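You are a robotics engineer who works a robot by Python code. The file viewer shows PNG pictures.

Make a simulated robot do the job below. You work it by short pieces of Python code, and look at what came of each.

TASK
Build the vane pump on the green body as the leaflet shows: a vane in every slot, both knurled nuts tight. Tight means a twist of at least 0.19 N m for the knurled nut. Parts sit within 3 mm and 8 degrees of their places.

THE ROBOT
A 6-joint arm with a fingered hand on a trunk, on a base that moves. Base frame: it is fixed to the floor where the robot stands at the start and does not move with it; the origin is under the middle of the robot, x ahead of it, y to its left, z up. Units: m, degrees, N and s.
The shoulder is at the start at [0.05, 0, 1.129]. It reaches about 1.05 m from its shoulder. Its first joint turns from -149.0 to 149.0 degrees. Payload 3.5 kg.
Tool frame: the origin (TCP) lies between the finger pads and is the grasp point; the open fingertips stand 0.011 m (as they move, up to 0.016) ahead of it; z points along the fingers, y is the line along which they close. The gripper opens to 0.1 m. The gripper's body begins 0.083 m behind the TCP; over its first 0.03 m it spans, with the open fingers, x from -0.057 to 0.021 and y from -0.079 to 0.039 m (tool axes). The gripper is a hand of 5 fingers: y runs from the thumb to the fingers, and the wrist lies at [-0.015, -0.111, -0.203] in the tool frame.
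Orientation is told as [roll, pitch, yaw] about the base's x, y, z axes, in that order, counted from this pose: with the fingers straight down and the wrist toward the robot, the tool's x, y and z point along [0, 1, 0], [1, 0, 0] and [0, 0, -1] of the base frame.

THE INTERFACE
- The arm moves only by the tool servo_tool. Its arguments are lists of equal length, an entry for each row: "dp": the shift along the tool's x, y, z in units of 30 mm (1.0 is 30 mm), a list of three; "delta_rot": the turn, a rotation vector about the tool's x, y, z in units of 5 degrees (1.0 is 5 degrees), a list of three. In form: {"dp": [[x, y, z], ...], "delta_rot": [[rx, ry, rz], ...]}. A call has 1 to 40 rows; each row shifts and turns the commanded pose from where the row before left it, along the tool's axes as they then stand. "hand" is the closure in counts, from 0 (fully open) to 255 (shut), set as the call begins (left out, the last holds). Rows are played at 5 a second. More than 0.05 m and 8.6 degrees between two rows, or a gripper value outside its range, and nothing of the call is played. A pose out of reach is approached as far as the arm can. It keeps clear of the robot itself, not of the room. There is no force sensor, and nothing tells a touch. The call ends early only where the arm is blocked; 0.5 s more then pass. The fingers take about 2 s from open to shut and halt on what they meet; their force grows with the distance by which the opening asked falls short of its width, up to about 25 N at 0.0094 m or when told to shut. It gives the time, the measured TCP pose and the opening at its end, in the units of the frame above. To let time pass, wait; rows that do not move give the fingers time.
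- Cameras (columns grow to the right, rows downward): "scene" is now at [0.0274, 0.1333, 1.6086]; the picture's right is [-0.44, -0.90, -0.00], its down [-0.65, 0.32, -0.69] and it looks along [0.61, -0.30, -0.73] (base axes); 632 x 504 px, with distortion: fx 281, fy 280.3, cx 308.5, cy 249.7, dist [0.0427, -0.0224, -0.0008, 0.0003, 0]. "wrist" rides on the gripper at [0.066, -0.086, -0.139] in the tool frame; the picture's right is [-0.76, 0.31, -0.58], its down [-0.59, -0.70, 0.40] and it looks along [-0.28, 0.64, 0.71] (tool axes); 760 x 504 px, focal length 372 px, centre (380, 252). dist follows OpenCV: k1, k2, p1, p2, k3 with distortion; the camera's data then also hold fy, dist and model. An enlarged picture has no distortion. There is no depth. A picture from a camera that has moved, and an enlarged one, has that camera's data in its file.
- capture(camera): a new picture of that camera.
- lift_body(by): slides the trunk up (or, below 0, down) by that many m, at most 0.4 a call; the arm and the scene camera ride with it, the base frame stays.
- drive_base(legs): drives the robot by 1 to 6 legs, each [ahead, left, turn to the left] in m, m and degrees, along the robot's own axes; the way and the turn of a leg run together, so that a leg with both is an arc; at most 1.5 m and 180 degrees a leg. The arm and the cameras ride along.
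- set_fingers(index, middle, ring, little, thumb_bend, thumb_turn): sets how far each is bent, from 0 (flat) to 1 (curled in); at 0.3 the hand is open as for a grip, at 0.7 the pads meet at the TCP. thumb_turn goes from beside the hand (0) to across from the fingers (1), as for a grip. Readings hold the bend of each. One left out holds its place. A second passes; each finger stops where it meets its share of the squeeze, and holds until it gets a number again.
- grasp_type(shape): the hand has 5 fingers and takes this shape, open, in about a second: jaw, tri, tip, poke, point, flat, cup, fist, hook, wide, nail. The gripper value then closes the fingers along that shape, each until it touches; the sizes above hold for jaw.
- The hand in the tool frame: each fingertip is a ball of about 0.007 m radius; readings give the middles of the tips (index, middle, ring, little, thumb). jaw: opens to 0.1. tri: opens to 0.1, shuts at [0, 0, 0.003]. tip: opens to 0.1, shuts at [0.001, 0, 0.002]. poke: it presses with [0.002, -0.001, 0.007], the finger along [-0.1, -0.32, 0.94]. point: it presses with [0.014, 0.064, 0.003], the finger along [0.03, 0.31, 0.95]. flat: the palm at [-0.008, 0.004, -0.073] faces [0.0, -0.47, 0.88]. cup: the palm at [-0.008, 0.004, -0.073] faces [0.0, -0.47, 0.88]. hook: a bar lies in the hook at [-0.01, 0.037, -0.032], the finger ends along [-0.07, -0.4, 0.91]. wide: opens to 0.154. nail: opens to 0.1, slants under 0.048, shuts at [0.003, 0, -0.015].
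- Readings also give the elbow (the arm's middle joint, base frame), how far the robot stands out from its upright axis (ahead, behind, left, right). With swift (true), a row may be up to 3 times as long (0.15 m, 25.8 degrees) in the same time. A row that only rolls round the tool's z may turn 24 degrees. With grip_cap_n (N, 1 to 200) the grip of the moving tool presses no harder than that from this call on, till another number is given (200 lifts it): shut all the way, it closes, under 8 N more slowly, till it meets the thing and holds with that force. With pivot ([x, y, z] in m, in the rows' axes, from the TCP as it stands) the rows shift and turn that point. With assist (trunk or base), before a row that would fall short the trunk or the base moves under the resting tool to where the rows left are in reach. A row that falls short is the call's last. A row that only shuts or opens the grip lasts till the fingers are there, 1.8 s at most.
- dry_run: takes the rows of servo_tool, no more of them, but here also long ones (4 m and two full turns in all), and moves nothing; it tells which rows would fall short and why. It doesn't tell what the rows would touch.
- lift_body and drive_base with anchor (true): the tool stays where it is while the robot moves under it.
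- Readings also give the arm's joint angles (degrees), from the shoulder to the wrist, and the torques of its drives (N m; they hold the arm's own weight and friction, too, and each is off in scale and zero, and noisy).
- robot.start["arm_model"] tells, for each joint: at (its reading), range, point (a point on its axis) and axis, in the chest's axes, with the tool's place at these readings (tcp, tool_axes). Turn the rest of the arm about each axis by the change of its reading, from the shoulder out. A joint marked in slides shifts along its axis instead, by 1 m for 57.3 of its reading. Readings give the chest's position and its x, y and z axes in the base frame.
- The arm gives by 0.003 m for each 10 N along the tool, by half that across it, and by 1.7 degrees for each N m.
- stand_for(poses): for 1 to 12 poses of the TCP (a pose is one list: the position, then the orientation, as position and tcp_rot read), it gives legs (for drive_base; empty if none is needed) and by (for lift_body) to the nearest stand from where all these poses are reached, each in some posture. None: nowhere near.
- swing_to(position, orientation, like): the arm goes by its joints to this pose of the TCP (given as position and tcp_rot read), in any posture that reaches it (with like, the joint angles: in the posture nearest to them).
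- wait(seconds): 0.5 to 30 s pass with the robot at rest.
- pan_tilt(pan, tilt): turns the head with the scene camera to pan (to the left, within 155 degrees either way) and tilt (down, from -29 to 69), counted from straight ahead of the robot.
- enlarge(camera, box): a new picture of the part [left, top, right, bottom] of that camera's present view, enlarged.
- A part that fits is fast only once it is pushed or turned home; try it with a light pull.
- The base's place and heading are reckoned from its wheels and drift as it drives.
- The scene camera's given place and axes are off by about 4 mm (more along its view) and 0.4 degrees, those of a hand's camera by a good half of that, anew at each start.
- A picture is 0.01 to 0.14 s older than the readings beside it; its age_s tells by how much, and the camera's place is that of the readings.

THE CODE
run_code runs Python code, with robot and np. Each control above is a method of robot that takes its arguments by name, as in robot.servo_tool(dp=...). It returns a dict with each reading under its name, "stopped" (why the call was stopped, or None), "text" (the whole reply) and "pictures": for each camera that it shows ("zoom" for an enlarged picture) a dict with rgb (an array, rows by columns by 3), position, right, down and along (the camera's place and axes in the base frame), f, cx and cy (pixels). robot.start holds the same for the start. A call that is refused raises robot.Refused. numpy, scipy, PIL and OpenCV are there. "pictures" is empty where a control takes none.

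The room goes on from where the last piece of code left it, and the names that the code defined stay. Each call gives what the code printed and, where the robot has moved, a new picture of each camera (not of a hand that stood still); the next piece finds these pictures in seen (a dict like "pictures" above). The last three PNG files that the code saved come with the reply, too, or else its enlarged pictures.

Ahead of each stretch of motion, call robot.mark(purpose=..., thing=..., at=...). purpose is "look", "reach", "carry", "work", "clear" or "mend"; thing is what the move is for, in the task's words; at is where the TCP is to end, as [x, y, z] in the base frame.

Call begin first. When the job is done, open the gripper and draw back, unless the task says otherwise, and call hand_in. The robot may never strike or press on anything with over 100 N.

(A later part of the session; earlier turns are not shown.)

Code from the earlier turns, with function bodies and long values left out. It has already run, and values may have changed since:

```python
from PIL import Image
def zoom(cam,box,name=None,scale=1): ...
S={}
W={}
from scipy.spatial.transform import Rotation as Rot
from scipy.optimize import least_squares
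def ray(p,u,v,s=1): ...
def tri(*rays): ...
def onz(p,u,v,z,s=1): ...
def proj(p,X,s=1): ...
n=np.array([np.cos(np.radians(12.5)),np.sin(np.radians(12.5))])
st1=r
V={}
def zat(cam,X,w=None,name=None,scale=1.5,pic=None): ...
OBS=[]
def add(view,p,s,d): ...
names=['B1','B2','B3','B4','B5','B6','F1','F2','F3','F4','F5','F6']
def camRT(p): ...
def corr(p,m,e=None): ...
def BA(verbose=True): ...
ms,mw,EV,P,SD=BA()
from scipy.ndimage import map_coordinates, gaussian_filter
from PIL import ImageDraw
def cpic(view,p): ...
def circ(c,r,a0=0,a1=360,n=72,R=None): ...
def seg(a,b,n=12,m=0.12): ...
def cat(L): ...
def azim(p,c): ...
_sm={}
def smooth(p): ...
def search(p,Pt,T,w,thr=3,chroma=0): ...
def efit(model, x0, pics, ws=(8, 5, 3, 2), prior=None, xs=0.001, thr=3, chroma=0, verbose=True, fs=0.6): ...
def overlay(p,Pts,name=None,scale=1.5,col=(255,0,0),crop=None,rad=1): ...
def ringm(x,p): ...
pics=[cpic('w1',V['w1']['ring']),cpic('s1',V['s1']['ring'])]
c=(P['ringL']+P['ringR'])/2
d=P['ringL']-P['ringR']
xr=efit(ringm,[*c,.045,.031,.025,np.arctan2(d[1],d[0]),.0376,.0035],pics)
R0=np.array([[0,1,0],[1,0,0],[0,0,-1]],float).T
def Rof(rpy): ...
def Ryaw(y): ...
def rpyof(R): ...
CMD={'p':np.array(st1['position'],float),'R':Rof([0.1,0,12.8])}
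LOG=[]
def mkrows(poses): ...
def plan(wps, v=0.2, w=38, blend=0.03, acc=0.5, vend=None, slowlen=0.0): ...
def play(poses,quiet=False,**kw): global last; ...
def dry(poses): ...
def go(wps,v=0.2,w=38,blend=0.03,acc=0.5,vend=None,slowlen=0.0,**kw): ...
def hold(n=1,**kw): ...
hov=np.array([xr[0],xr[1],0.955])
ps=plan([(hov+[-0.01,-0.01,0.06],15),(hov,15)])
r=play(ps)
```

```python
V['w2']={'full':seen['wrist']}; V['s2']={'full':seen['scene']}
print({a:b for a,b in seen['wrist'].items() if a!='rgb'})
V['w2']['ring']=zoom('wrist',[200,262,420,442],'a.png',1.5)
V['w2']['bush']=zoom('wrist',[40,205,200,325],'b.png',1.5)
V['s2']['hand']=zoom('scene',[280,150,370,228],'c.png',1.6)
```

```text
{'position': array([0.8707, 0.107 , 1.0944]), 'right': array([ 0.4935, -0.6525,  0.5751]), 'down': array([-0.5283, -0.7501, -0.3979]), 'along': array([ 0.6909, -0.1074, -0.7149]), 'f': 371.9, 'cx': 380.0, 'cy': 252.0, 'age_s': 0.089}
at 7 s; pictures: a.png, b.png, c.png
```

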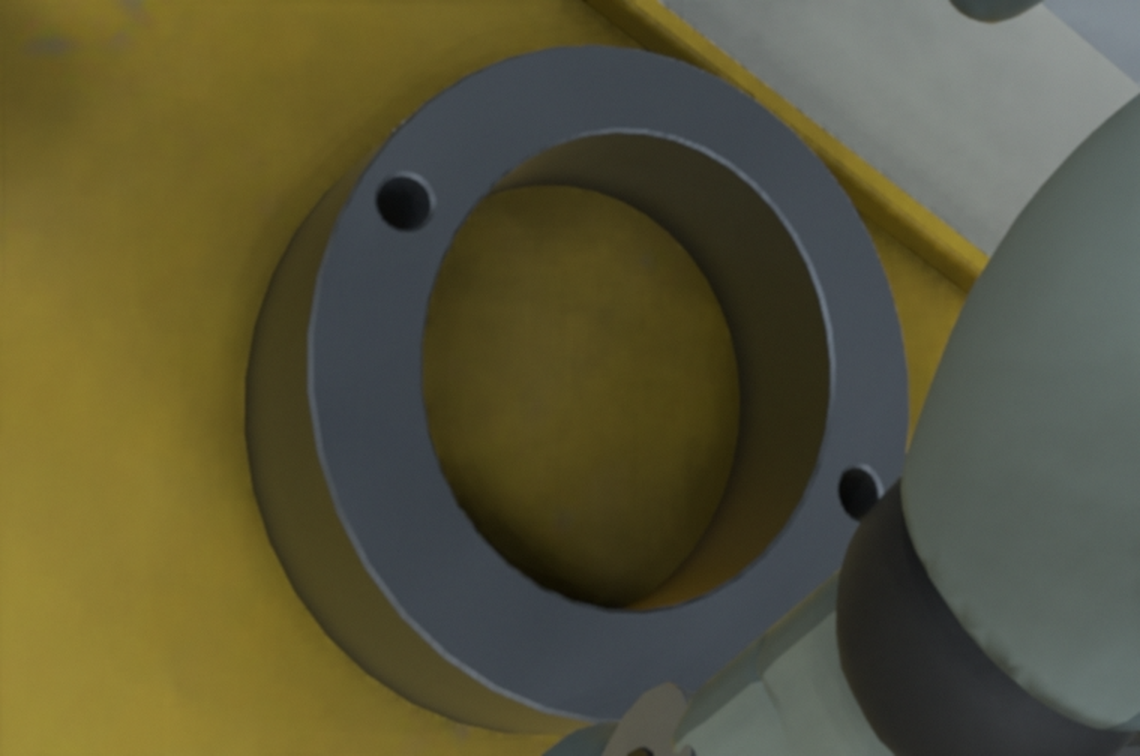

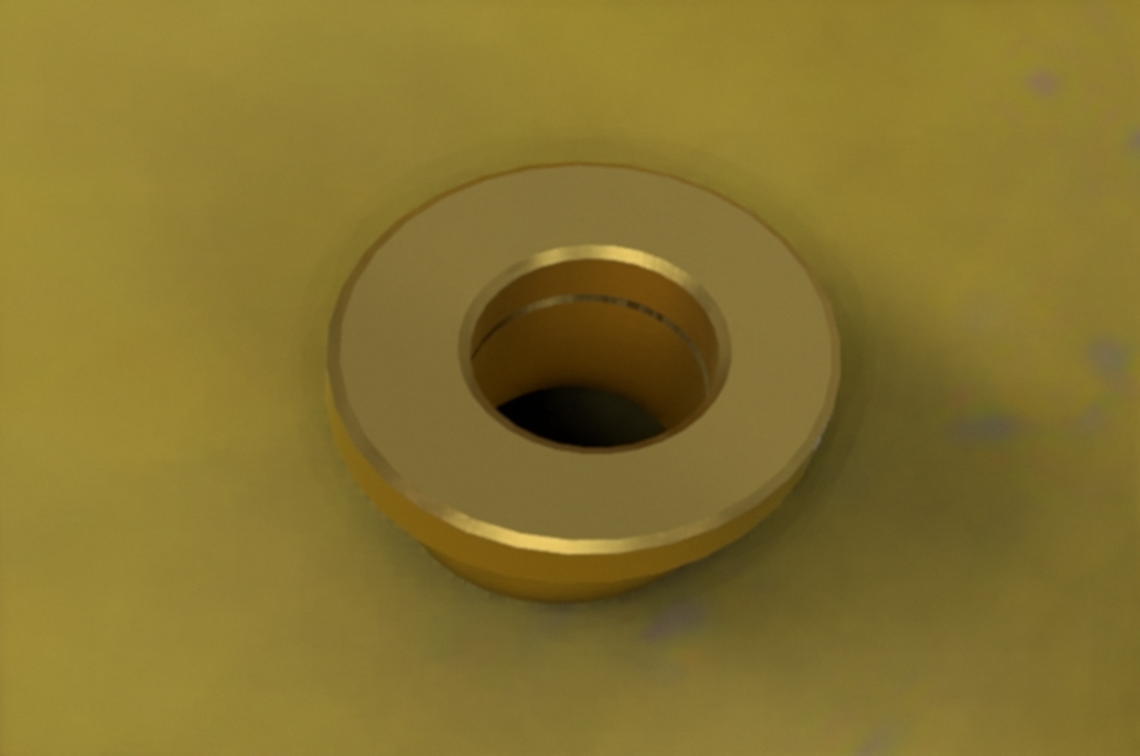

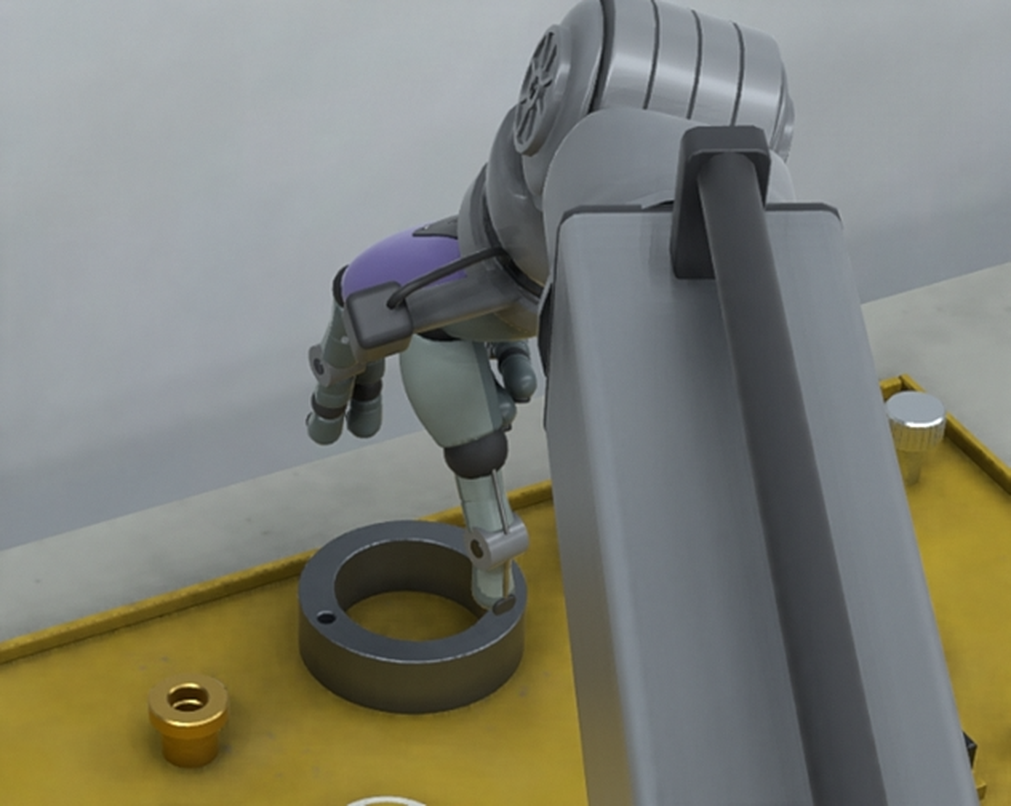

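```python
V['w2']['nut']=zoom('wrist',[420,395,600,504],'a.png',1.5)
V['s2']['leaf']=zoom('scene',[425,120,545,245],'b.png',1.6)
V['s2']['body']=zoom('scene',[384,224,448,282])
```

```text
at 7 s; pictures: a.png, b.png
```

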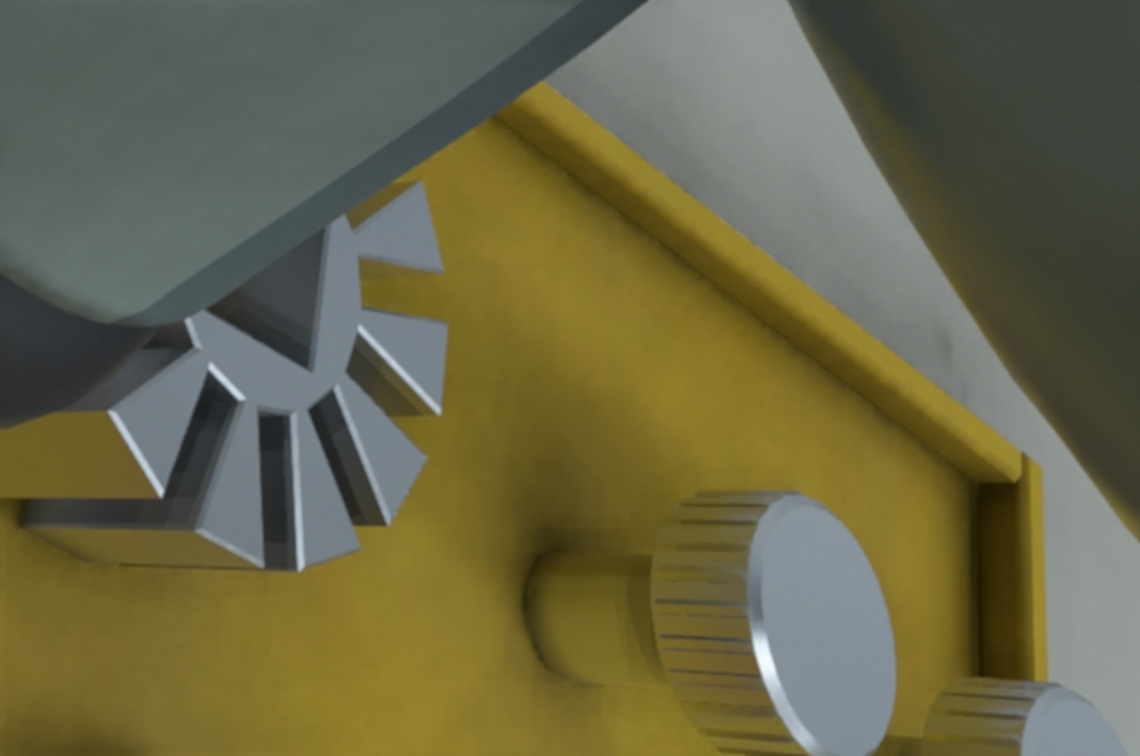

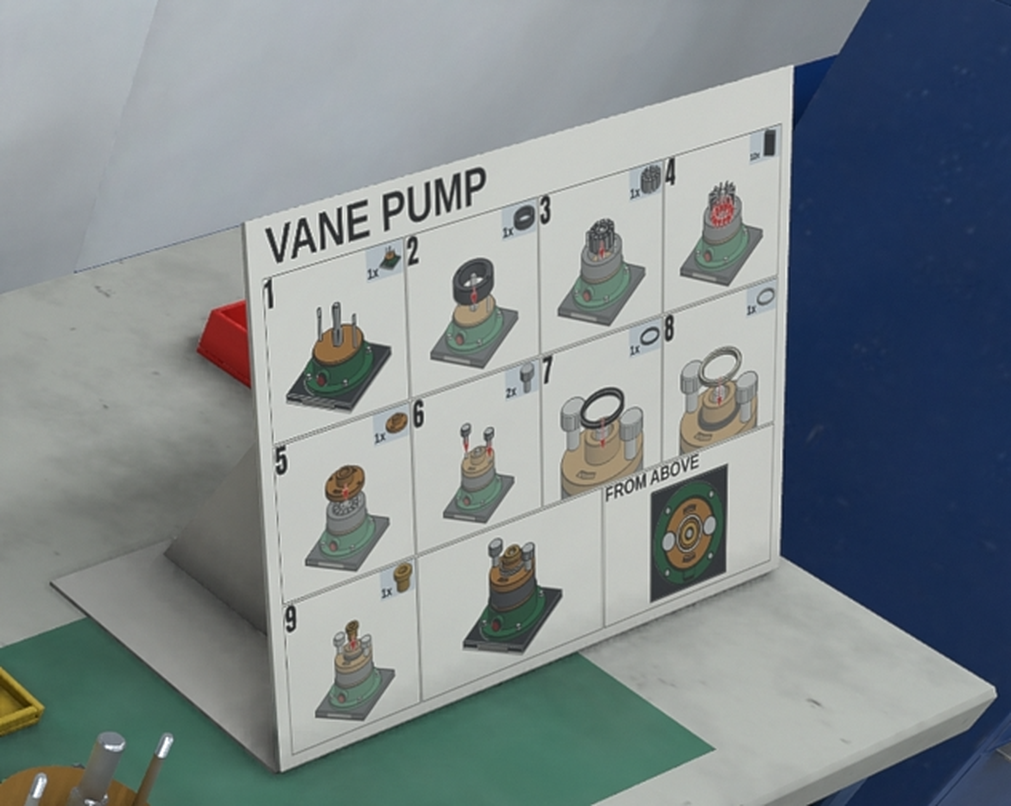

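```python
add('w2',V['w2']['ring'],1.5,dict(ringL=(406,201),ringR=(861,492)))
add('w2',V['w2']['bush'],1.5,dict(bush=(595,347)))
add('w2',V['w2']['nut'],1.5,dict(nutL=(826,629)))
ms,mw,EV,P,SD=BA()
for k in ['ringL','ringR','bush','shaft','studL','studR','F1']: print(k,P[k],SD[k]*1000)
V['w2']['tips']=zoom('wrist',[340,190,467,274])
V['w2']['thumb']=zoom('wrist',[270,420,397,504])
Rt=Rof(last['tcp_rot']); pt=np.array(last['position'])
def sph(p,c,r=0.007,n=36):
    d=c-np.array(p['position']);d/=np.linalg.norm(d);a=np.cross(d,[0.3,0.2,1]);a/=np.linalg.norm(a);b=np.cross(d,a)
    return circ(c,r,n=n,R=np.stack([a,b,d],1))
tips=np.array(last['fingertips'])@Rt.T+pt
for nm,f in (('tips','a.png'),('thumb','b.png')):
    p=V['w2'][nm]; overlay(p,np.concatenate([sph(p,c)[0] for c in tips[[0,1,4]]]),f)
```

```text
ms [-0.2824 -0.7608  3.3968  1.4549 -6.6681 -5.8988] 
mw [-0.3927  0.1965 -1.4488  1.2393  3.2696  3.815 ] sd [1.7844 1.7871 2.7387 1.6207 1.9418 1.9825] 
b [-3.5869 -1.972  -1.2255] rms 0.5641355126353319
s0 [ 0.0164 -0.0153 -0.0217  0.2363  0.2904 -0.0723]
s1 [ 0.005   0.0106  0.0159 -0.1575 -0.4014  0.3789]
w0 [ 0.0052  0.0277 -0.0508  0.2318  0.4927  0.0318]
w1 [ 0.0486  0.0107  0.2603 -0.3129 -1.3747  0.1016]
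w2 [-0.0754 -0.0337 -0.1967  0.3156  0.2587 -0.4494]
[]
ringL [0.9603 0.1009 0.9112] [2.457  1.9182 2.5319]
ringR [0.9799 0.0287 0.911 ] [2.484  1.9515 2.5244]
bush [0.926  0.1608 0.9113] [2.4047 1.8914 2.5043]
shaft [ 0.6537 -0.1961  0.9948] [2.4579 1.9117 2.5056]
studL [ 0.6476 -0.1592  0.9842] [2.439  1.8931 2.4895]
studR [ 0.6594 -0.2329  0.9843] [2.4909 1.9407 2.5355]
F1 [0.764  0.0078 0.9106] [2.4661 1.8746 2.5505]
at 7 s; pictures: a.png, b.png
```

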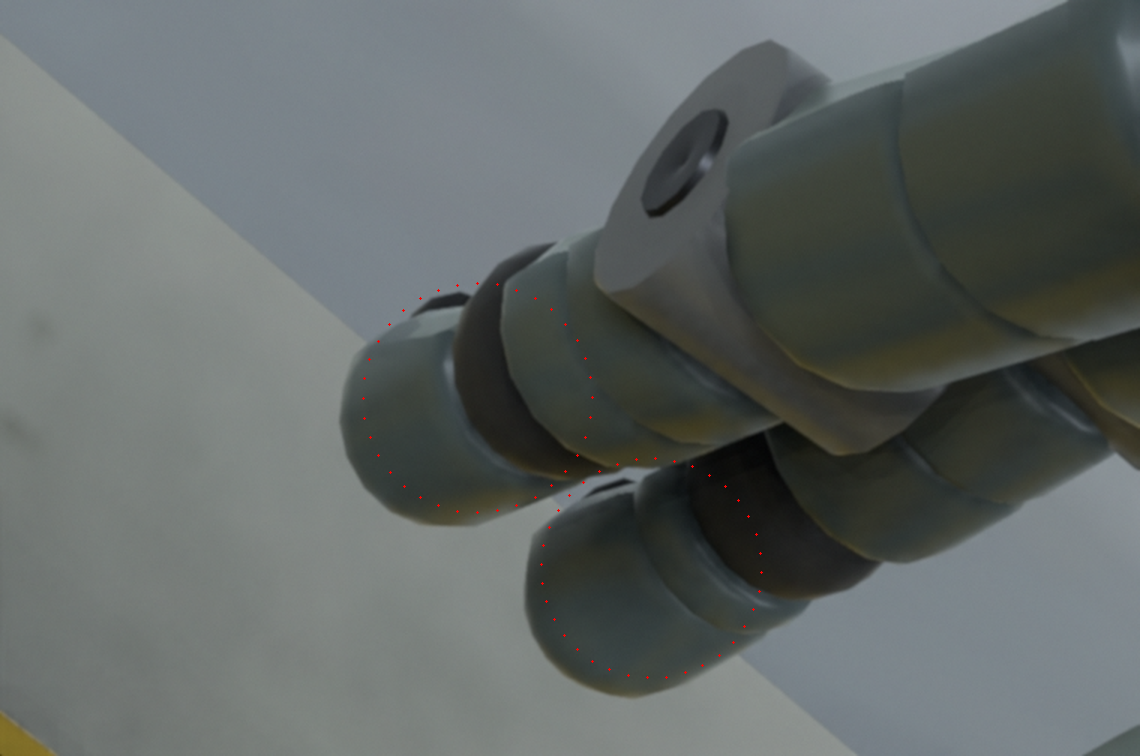

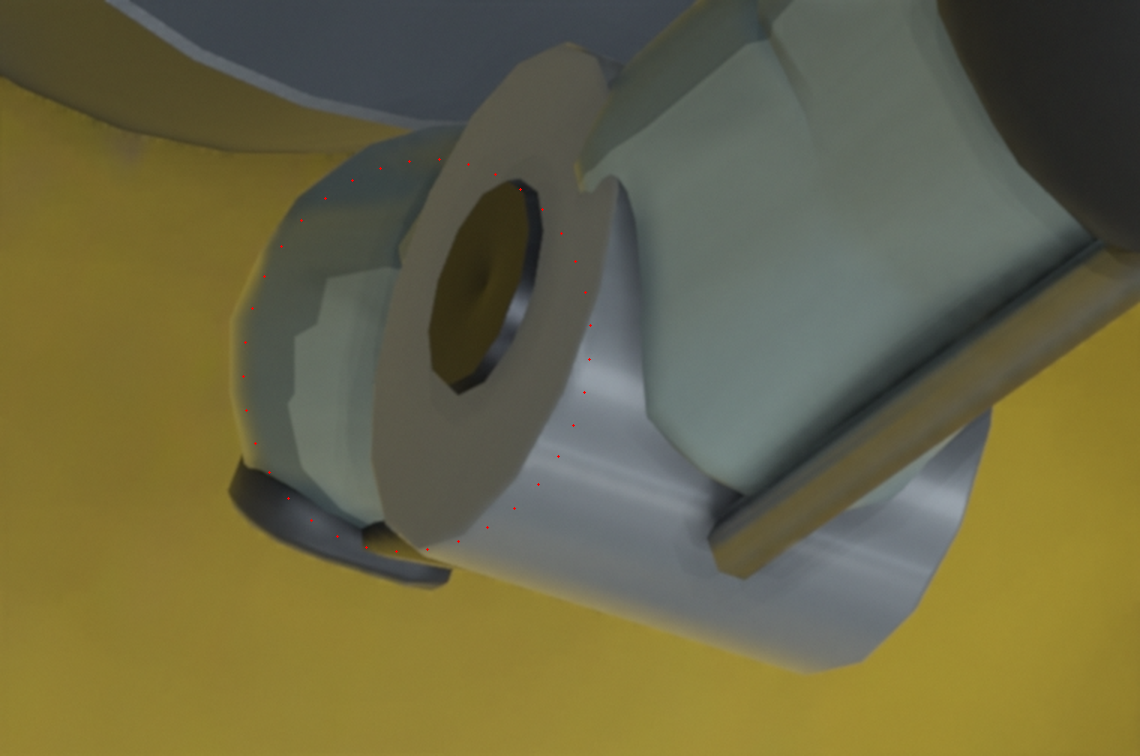

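```python
pics=[cpic('w2',V['w2']['ring'])]
def ringm2(x,p):
    c=x[:3];az=azim(p,c);u=np.array([np.cos(x[6]),np.sin(x[6]),0])
    return (p,*cat([circ(c,x[3],az-230,az+20,60),circ(c-[0,0,x[5]],x[3],az-60,az+20,20),circ(c,x[4]),circ(c-[0,0,x[5]],x[4],az+130,az+230,20),circ(c+u*x[7],x[8],n=16),circ(c-u*x[7],x[8],n=16)]))
c=(P['ringL']+P['ringR'])/2
xr2=efit(ringm2,[*c,.0438,.0303,.025,xr[6],.0374,.0033],pics,prior=lambda x:np.array([(x[2]-c[2])/1e-5]))
overlay(pics[0],ringm2(xr2,pics[0])[1],'a.png')
q=pics[0]
for uv in [(650,0),(985,255)]: X=onz(q,*uv,0.892,1.5); print('rim outer top',X,(X[:2]-xr2[:2])@n)
for uv in [(590,0),(965,288)]: X=onz(q,*uv,0.886,1.5); print('rim inner foot',X,(X[:2]-xr2[:2])@n)
```

```text
n [161] med 0.3 x [0.9696 0.0649 0.9111 0.0436 0.0298 0.0246 1.8349 0.0372 0.0034] sd*1e3 [0.0425 0.0421 0.01   0.041  0.0601 0.2379 1.9896 0.0766 0.0517]
rim outer top [1.024  0.0974 0.892 ] 0.06017559590922045
rim outer top [1.0411 0.025  0.892 ] 0.06117735876023302
rim inner foot [1.0196 0.1037 0.886 ] 0.05719956711437709
rim inner foot [1.0377 0.0223 0.886 ] 0.05726951528509111
at 7 s; pictures: a.png
```

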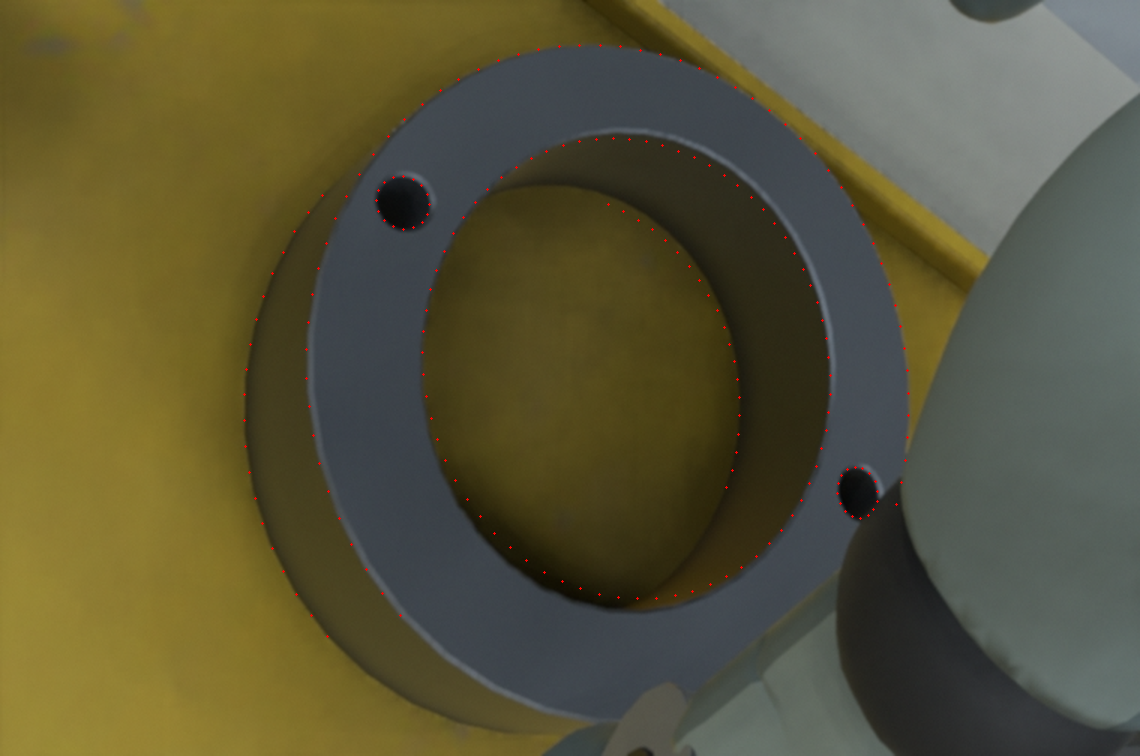

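```python
tgt=CMD['p']+[0.0010,-0.0003,-0.0516]
r=go([(tgt,15)],v=0.08,acc=0.25)
print(r['fingertips'])
r=hold(1,hand=255,grip_cap_n=22)
print(r['fingertips'],r['bend'])
```

```text
t=8.4 rows=5 pos=[0.9723, 0.0643, 0.9048] rot=[0.1, 0.0, 15.1] err_mm=[-0.2 -0.2  1.4] err_deg=[0.1  0.03 0.1 ] w=0.0998 stop=None
   q=[24.5, 88.4, 0.0, 14.0, 19.1, -56.0, -32.8] tq=[0.01, 27.44, 0.55, -1.64, 0.41, 0.95, -0.05] chestz=1.1279
[[0.0083, 0.0549, -0.0005], [-0.0091, 0.057, 0.0037], [-0.024, -0.0178, -0.0416], [-0.0334, -0.0149, -0.0491], [0.0001, -0.0579, 0.0032]]
t=9.7 rows=1 pos=[0.973, 0.0645, 0.9044] rot=[0.1, 0.0, 15.0] err_mm=[ 0.5 -0.   1. ] err_deg=[ 0.1   0.03 -0.  ] w=0.0794 stop=None
   q=[24.5, 88.4, 0.0, 14.0, 19.1, -56.0, -32.8] tq=[0.2, 26.31, 0.45, -5.46, -0.08, -0.13, -0.1] chestz=1.1279
[[0.0094, 0.0468, 0.0019], [-0.009, 0.0456, 0.004], [-0.0239, -0.017, -0.0416], [-0.0333, -0.0166, -0.0496], [-0.0006, -0.0512, 0.0028]] [0.38, 0.39, 0.94, 0.96, 0.35, 0.98]
at 10 s; pictures: scene, wrist
```

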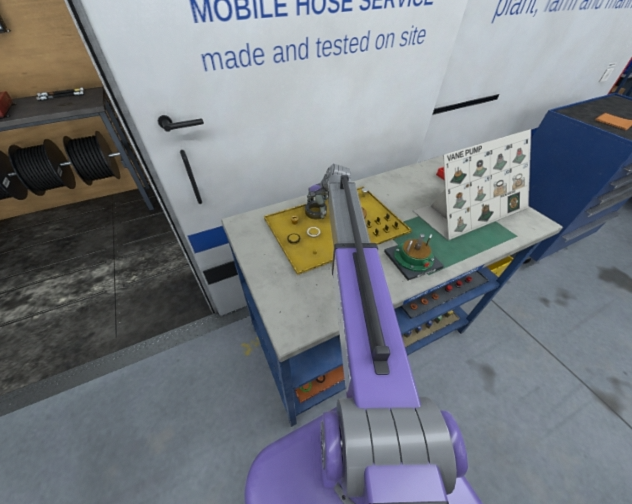

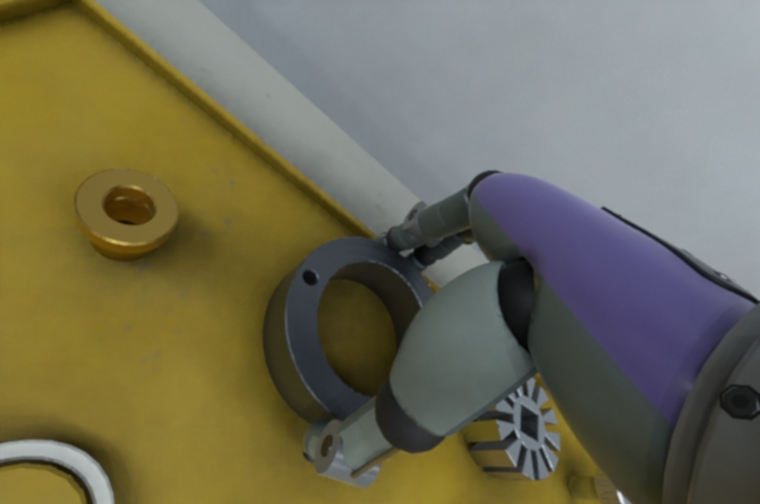

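```python
V['w3']={'full':seen['wrist']}
samples=[(robot.start,robot.start['pictures']['wrist']),(st1,V['w1']['full']),({'position':LOG[0][2],'tcp_rot':LOG[0][3]},V['w2']['full']),(last,V['w3']['full'])]
Rs_=[];Ts_=[]
for rd,p in samples:
    Rt=Rof(rd['tcp_rot']); Rc,Tc=camRT(p); Rs_.append(Rt.T@Rc); Ts_.append(Rt.T@(Tc-rd['position'])); print(Ts_[-1]*1000, Rot.from_matrix(Rs_[0].T@Rs_[-1]).as_rotvec()*1000)
RCT=Rot.from_matrix(np.array(Rs_)).mean().as_matrix(); TCT=np.mean(Ts_,0); print(RCT,TCT)
def wpic(p,pos,R):
    # wrist picture with camera placed for tool pose (pos,R), mount correction applied
    q=dict(p); Rc=R@RCT; q.update(position=pos+R@TCT,right=Rc[:,0],down=Rc[:,1],along=Rc[:,2]); return corr(q,mw)
V['w3']['ring']=zoom('wrist',[230,230,460,430])
V['w3']['bush']=zoom('wrist',[50,155,200,270],'b.png')
V['w3']['rotor']=zoom('wrist',[450,370,630,490],'c.png')
HF=(np.zeros(3),Ryaw(0))   # 'hand frame': tool at origin, yaw 0 (x = tool y, y = tool x, z up)
def ringh(x,p):
    c=x[:3];Rr=Rot.from_euler('xyz',x[3:6]).as_matrix();az=azim(p,c)-np.degrees(x[5])
    return (p,*cat([circ(c,.0437,az-170,az+25,70,Rr),circ(c+Rr@[0,0,-.0246],.0437,az-60,az+15,30,Rr),circ(c+Rr@[0,.0372,0],.0034,n=24,R=Rr)]))
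q=wpic(V['w3']['ring'],*HF)
xh=efit(ringh,[-0.002,0,0.0065,0,0,0],[q],ws=(14,8,5,3,2),prior=lambda x:x[3:5]/0.005)
overlay(q,ringh(xh,q)[1],'a.png')
```

```text
[  66.7524  -84.6166 -138.2   ] [0. 0. 0.]
[  67.3882  -85.502  -138.1656] [-2.9499  2.3194 -0.8086]
[  65.728   -84.8109 -137.9522] [-0.8377  0.6446  1.7779]
[  66.4028  -85.7998 -138.4843] [-2.6871  2.1795  0.1011]
[[-0.757  -0.5887 -0.2835]
 [ 0.3074 -0.7037  0.6405]
 [-0.5766  0.3976  0.7137]] [ 0.0666 -0.0852 -0.1382]
n [117] med 0.24 x [-0.0019  0.0011  0.0058 -0.0004  0.0008  0.0046] sd*1e3 [0.1511 0.056  0.2889 2.4818 2.7531 2.3627]
at 10 s; pictures: b.png, c.png, a.png
```

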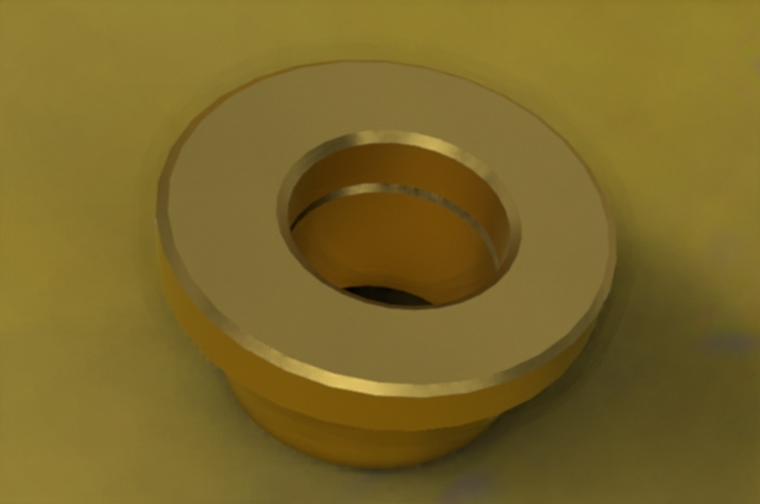

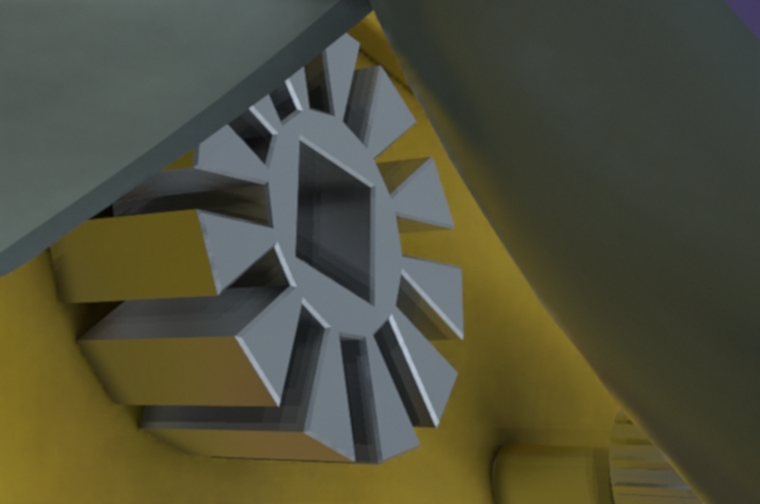

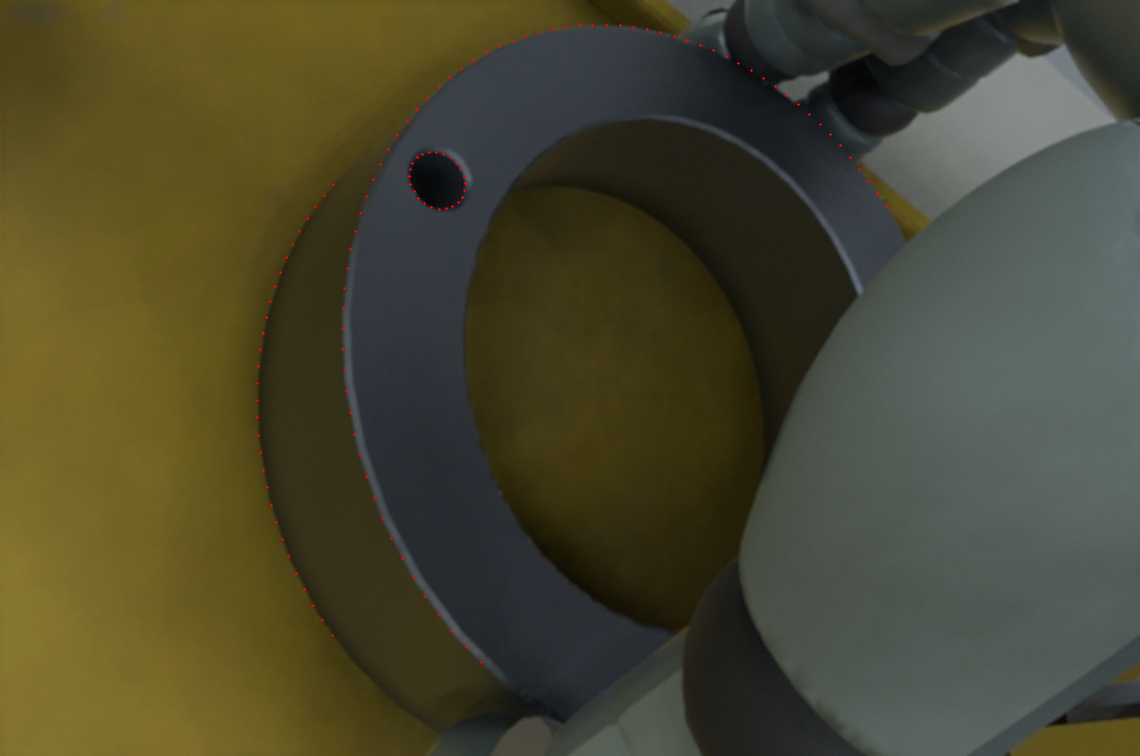

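```python
add('w3',V['w3']['bush'],1,dict(bush=(399,219))); add('w3',V['w3']['rotor'],1,dict(rotor=(335,220)))
p0=CMD['p'].copy(); tgt=np.array([0.6555,-0.1968,1.017])
ps=plan([(p0+[0,0,0.09],15),(tgt+[0.03,0.025,0.045],9),(tgt,8.85)],v=0.2,acc=0.35,blend=[0.05,0.04])
print(len(ps),dry(ps)); print(np.array([p for p,_ in ps]))
robot.mark(purpose='carry',thing='dark ring onto the studs',at=[0.6555,-0.1968,0.953])
r=play(ps); print(r['fingertips'])
```

```text
16 every row is in reach
fingertips at the last pose, as now bent (base frame): [[0.7, -0.18, 1.015], [0.702, -0.198, 1.013], [0.642, -0.223, 1.059], [0.644, -0.231, 1.066], [0.605, -0.204, 1.014]]
[[ 0.9725  0.0645  0.9116]
 [ 0.9725  0.0645  0.9326]
 [ 0.9708  0.0631  0.9661]
 [ 0.9524  0.048   0.9948]
 [ 0.924   0.0246  1.005 ]
 [ 0.8949  0.0006  1.012 ]
 [ 0.8657 -0.0234  1.0189]
 [ 0.8366 -0.0474  1.0259]
 [ 0.8075 -0.0714  1.0328]
 [ 0.7783 -0.0954  1.0398]
 [ 0.7492 -0.1194  1.0468]
 [ 0.7201 -0.1433  1.0537]
 [ 0.6907 -0.1675  1.055 ]
 [ 0.6694 -0.1852  1.0379]
 [ 0.6592 -0.1937  1.0226]
 [ 0.6555 -0.1968  1.017 ]]
t=14.2 rows=16 pos=[0.6551, -0.1967, 1.0176] rot=[0.0, 0.0, 8.8] err_mm=[-0.4  0.1  0.6] err_deg=[ 0.    0.   -0.05] w=0.0797 stop=None
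   q=[58.4, 99.4, 0.0, 4.7, 30.1, -77.6, -55.2] tq=[0.18, 27.03, 0.53, 4.34, 1.24, 0.86, 0.07] chestz=1.1301
[[0.0081, 0.0441, 0.0034], [-0.0099, 0.0422, 0.0044], [-0.0233, -0.0193, -0.055], [-0.0325, -0.0165, -0.0636], [-0.0006, -0.0512, 0.0028]]
at 14 s; pictures: scene, wrist
```

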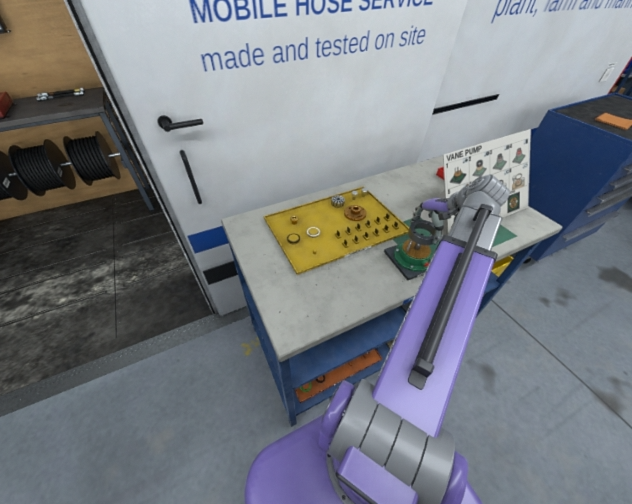

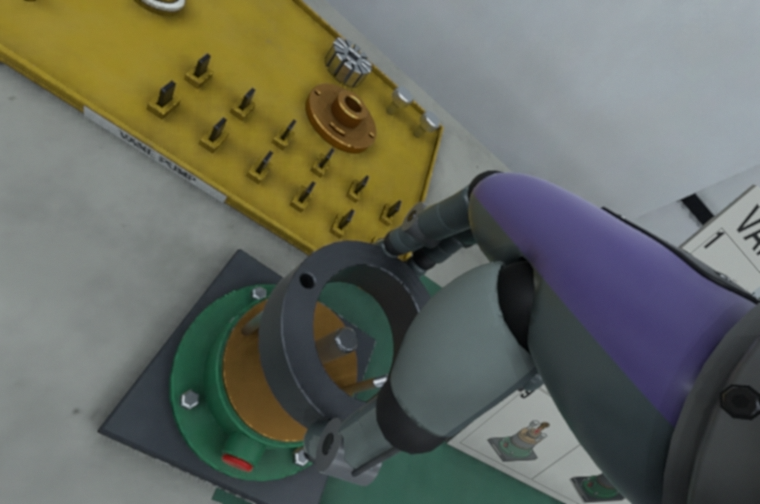

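```python
V['w4']={'full':seen['wrist']}; V['s4']={'full':seen['scene']}; samples.append((last,seen['wrist']))
V['w4']['ring']=zoom('wrist',[230,230,460,430])
V['w4']['body']=zoom('wrist',[160,265,420,490],'b.png',1.5)
V['s4']['body']=zoom('scene',[385,205,460,275],'c.png',1.6)
V['w4']['vanes']=zoom('wrist',[140,30,450,240])
q=wpic(V['w4']['ring'],*HF)
xh=efit(ringh,xh+[-0.002,0,-0.001,0,0,0],[q],ws=(14,8,5,3,2),prior=lambda x:x[3:5]/0.05)
overlay(q,ringh(xh,q)[1],'a.png')
print(V['s1']['full']['position'],V['s2']['full']['position'],V['s4']['full']['position'],V['s1']['full']['along'],V['s2']['full']['along'],V['s4']['full']['along'])
```

```text
n [117] med 0.31 x [-0.0038  0.0012  0.0041  0.0067 -0.0046 -0.0112] sd*1e3 [0.1664 0.0701 0.3405 3.5339 3.8203 2.5144]
[0.1073 0.2941 1.6086] [0.1084 0.2949 1.6085] [0.1079 0.2935 1.6086] [ 0.6659 -0.1607 -0.7285] [ 0.6653 -0.1615 -0.7289] [ 0.6656 -0.1608 -0.7288]
at 14 s; pictures: b.png, c.png, a.png
```

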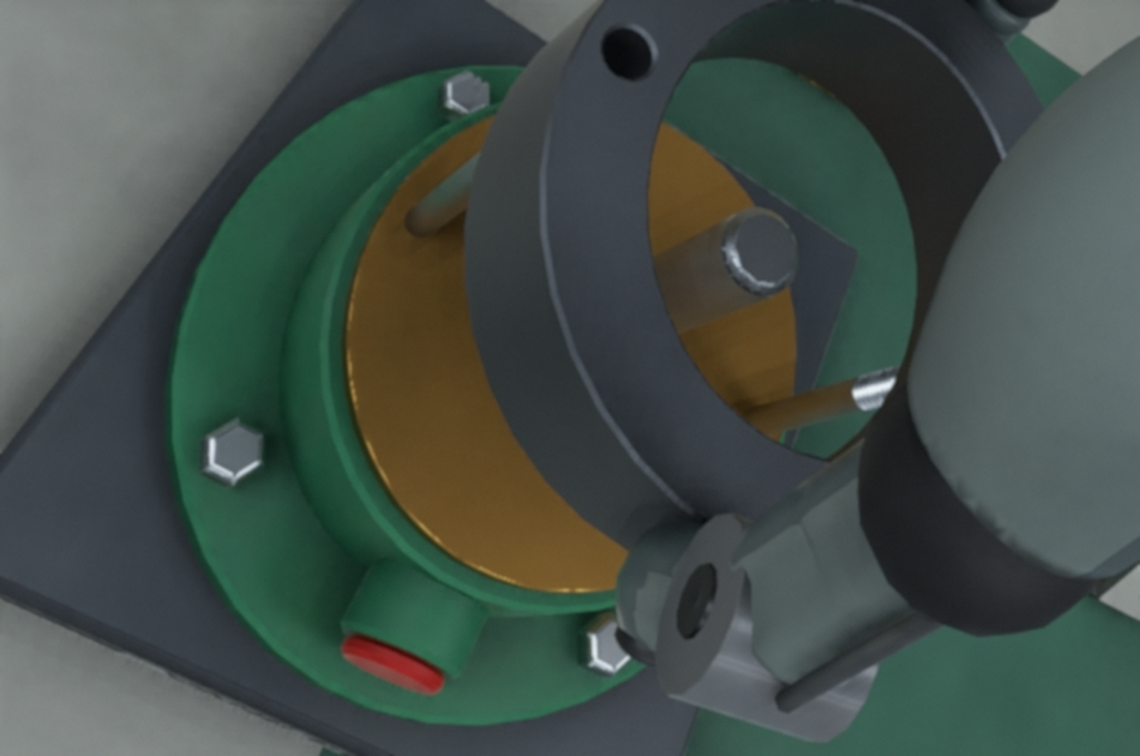

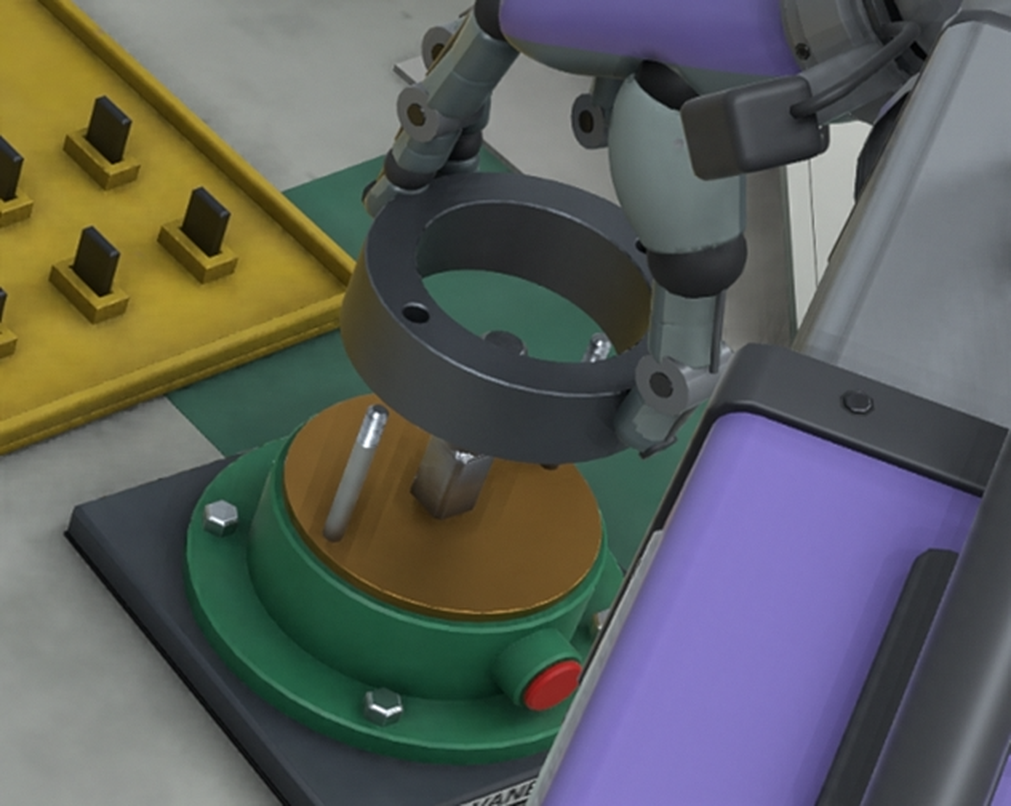

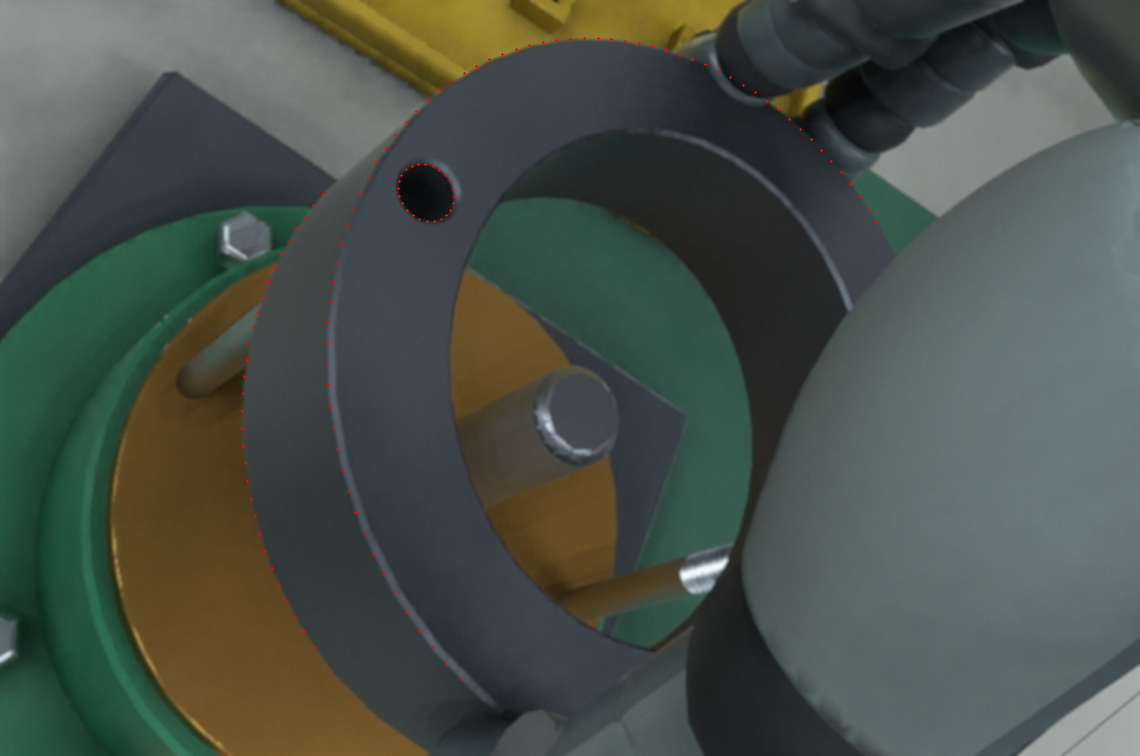

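```python
add('w4',V['w4']['body'],1.5,dict(shaft=(762,250),boltFL=(235,449),boltBL=(467,93),red=(392,665)))
add('s4',V['s4']['body'],1.6,dict(studL=(378,411),studR=(599,341),boltFL=(384,700),boltBL=(221,511),red=(553,685)))
ms,mw,EV,P,SD=BA()
for k in ['shaft','studL','studR','boltFL','boltFR','boltBL']: print(k,P[k])
q=cpic('w1',V['w1']['body']); q2=cpic('s1',V['s1']['body'])
for nm,a,b in [('studLbase',(467,241),(387,381)),('studRbase',(787,452),(650,294)),('FL top',(16,502),(402,757)),('BL top',None,(77,347)),('BR top',(995,299),(527,206)),('FR',None,(884,578))]:
    if a: print(nm,*tri(ray(q,*a,1.5),ray(q2,*b,1.6)))
    else: print(nm,onz(q2,*b,0.889,1.6))
c=(P['studL']+P['studR'])/2
for nm,uv,z in [('plate',(385,370),.934),('plate',(600,583),.934),('plate',(650,133),.934),('flange',(233,410),.9015),('flange',(540,712),.9015),('flange',(580,89),.9015),('flange',(882,370),.9015)]:
    X=onz(q,*uv,z,1.5); print(nm,X,np.linalg.norm(X[:2]-c[:2]))
overlay(cpic('w4',V['w4']['vanes']),np.array([P[k] for k in names+['covL','covR','boss','rotor','nutL','nutR']]),'a.png',rad=2)
```

```text
ms [-1.5567 -0.5155  2.4321  1.1958 -5.7603 -5.1863] 
mw [-0.6761  0.1513 -1.8056  0.842   3.2553  4.5506] sd [1.7661 1.7892 2.7079 1.4688 1.7402 1.7627] 
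b [-2.7531 -1.6743 -0.9828] rms 0.5625146871865482
s0 [ 0.0472 -0.0036 -0.0388  0.3012  0.2512  0.0327]
s1 [-0.0097 -0.0146 -0.0182 -0.1205 -0.325   0.1633]
s4 [-0.0142  0.0298  0.0524 -0.1076 -0.039   0.0756]
w0 [-0.0302  0.0142 -0.1034  0.2018  0.6738  0.0666]
w1 [-0.2415 -0.124   0.2875 -0.4472 -0.9628 -0.2178]
w2 [ 0.0019 -0.2264 -0.4353  0.2747  0.3205 -0.7344]
w3 [-0.1956  0.1834 -0.0047  0.1129  0.1465  0.1944]
w4 [ 0.5036  0.1379  0.2331  0.0807 -0.6311  0.2873]
[]
shaft [ 0.6529 -0.1961  0.9944]
studL [ 0.6468 -0.1591  0.9838]
studR [ 0.6587 -0.2329  0.9836]
boltFL [ 0.6073 -0.163   0.906 ]
boltFR [ 0.62   -0.2412  0.9051]
boltBL [ 0.6853 -0.1504  0.9061]
studLbase [ 0.646  -0.1588  0.9355] [np.float64(0.11), np.float64(0.11)]
studRbase [ 0.6583 -0.2334  0.935 ] [np.float64(0.01), np.float64(0.01)]
FL top [ 0.5736 -0.1385  0.8898] [np.float64(0.19), np.float64(0.19)]
BL top [ 0.7119 -0.1194  0.889 ]
BR top [ 0.7308 -0.2525  0.8915] [np.float64(0.5), np.float64(0.5)]
FR [ 0.597  -0.2761  0.889 ]
plate [ 0.6202 -0.1666  0.934 ] 0.04384247649474489
plate [ 0.6183 -0.2236  0.934 ] 0.04417350588437898
plate [ 0.686  -0.1671  0.934 ] 0.044030193752841895
flange [ 0.6054 -0.1523  0.9015] 0.06450569664240141
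flange [ 0.6022 -0.2358  0.9015] 0.06434137450995696
flange [ 0.6948 -0.1491  0.9015] 0.06301791452273135
flange [ 0.6962 -0.2416  0.9015] 0.06296684251704499
at 14 s; pictures: a.png
```

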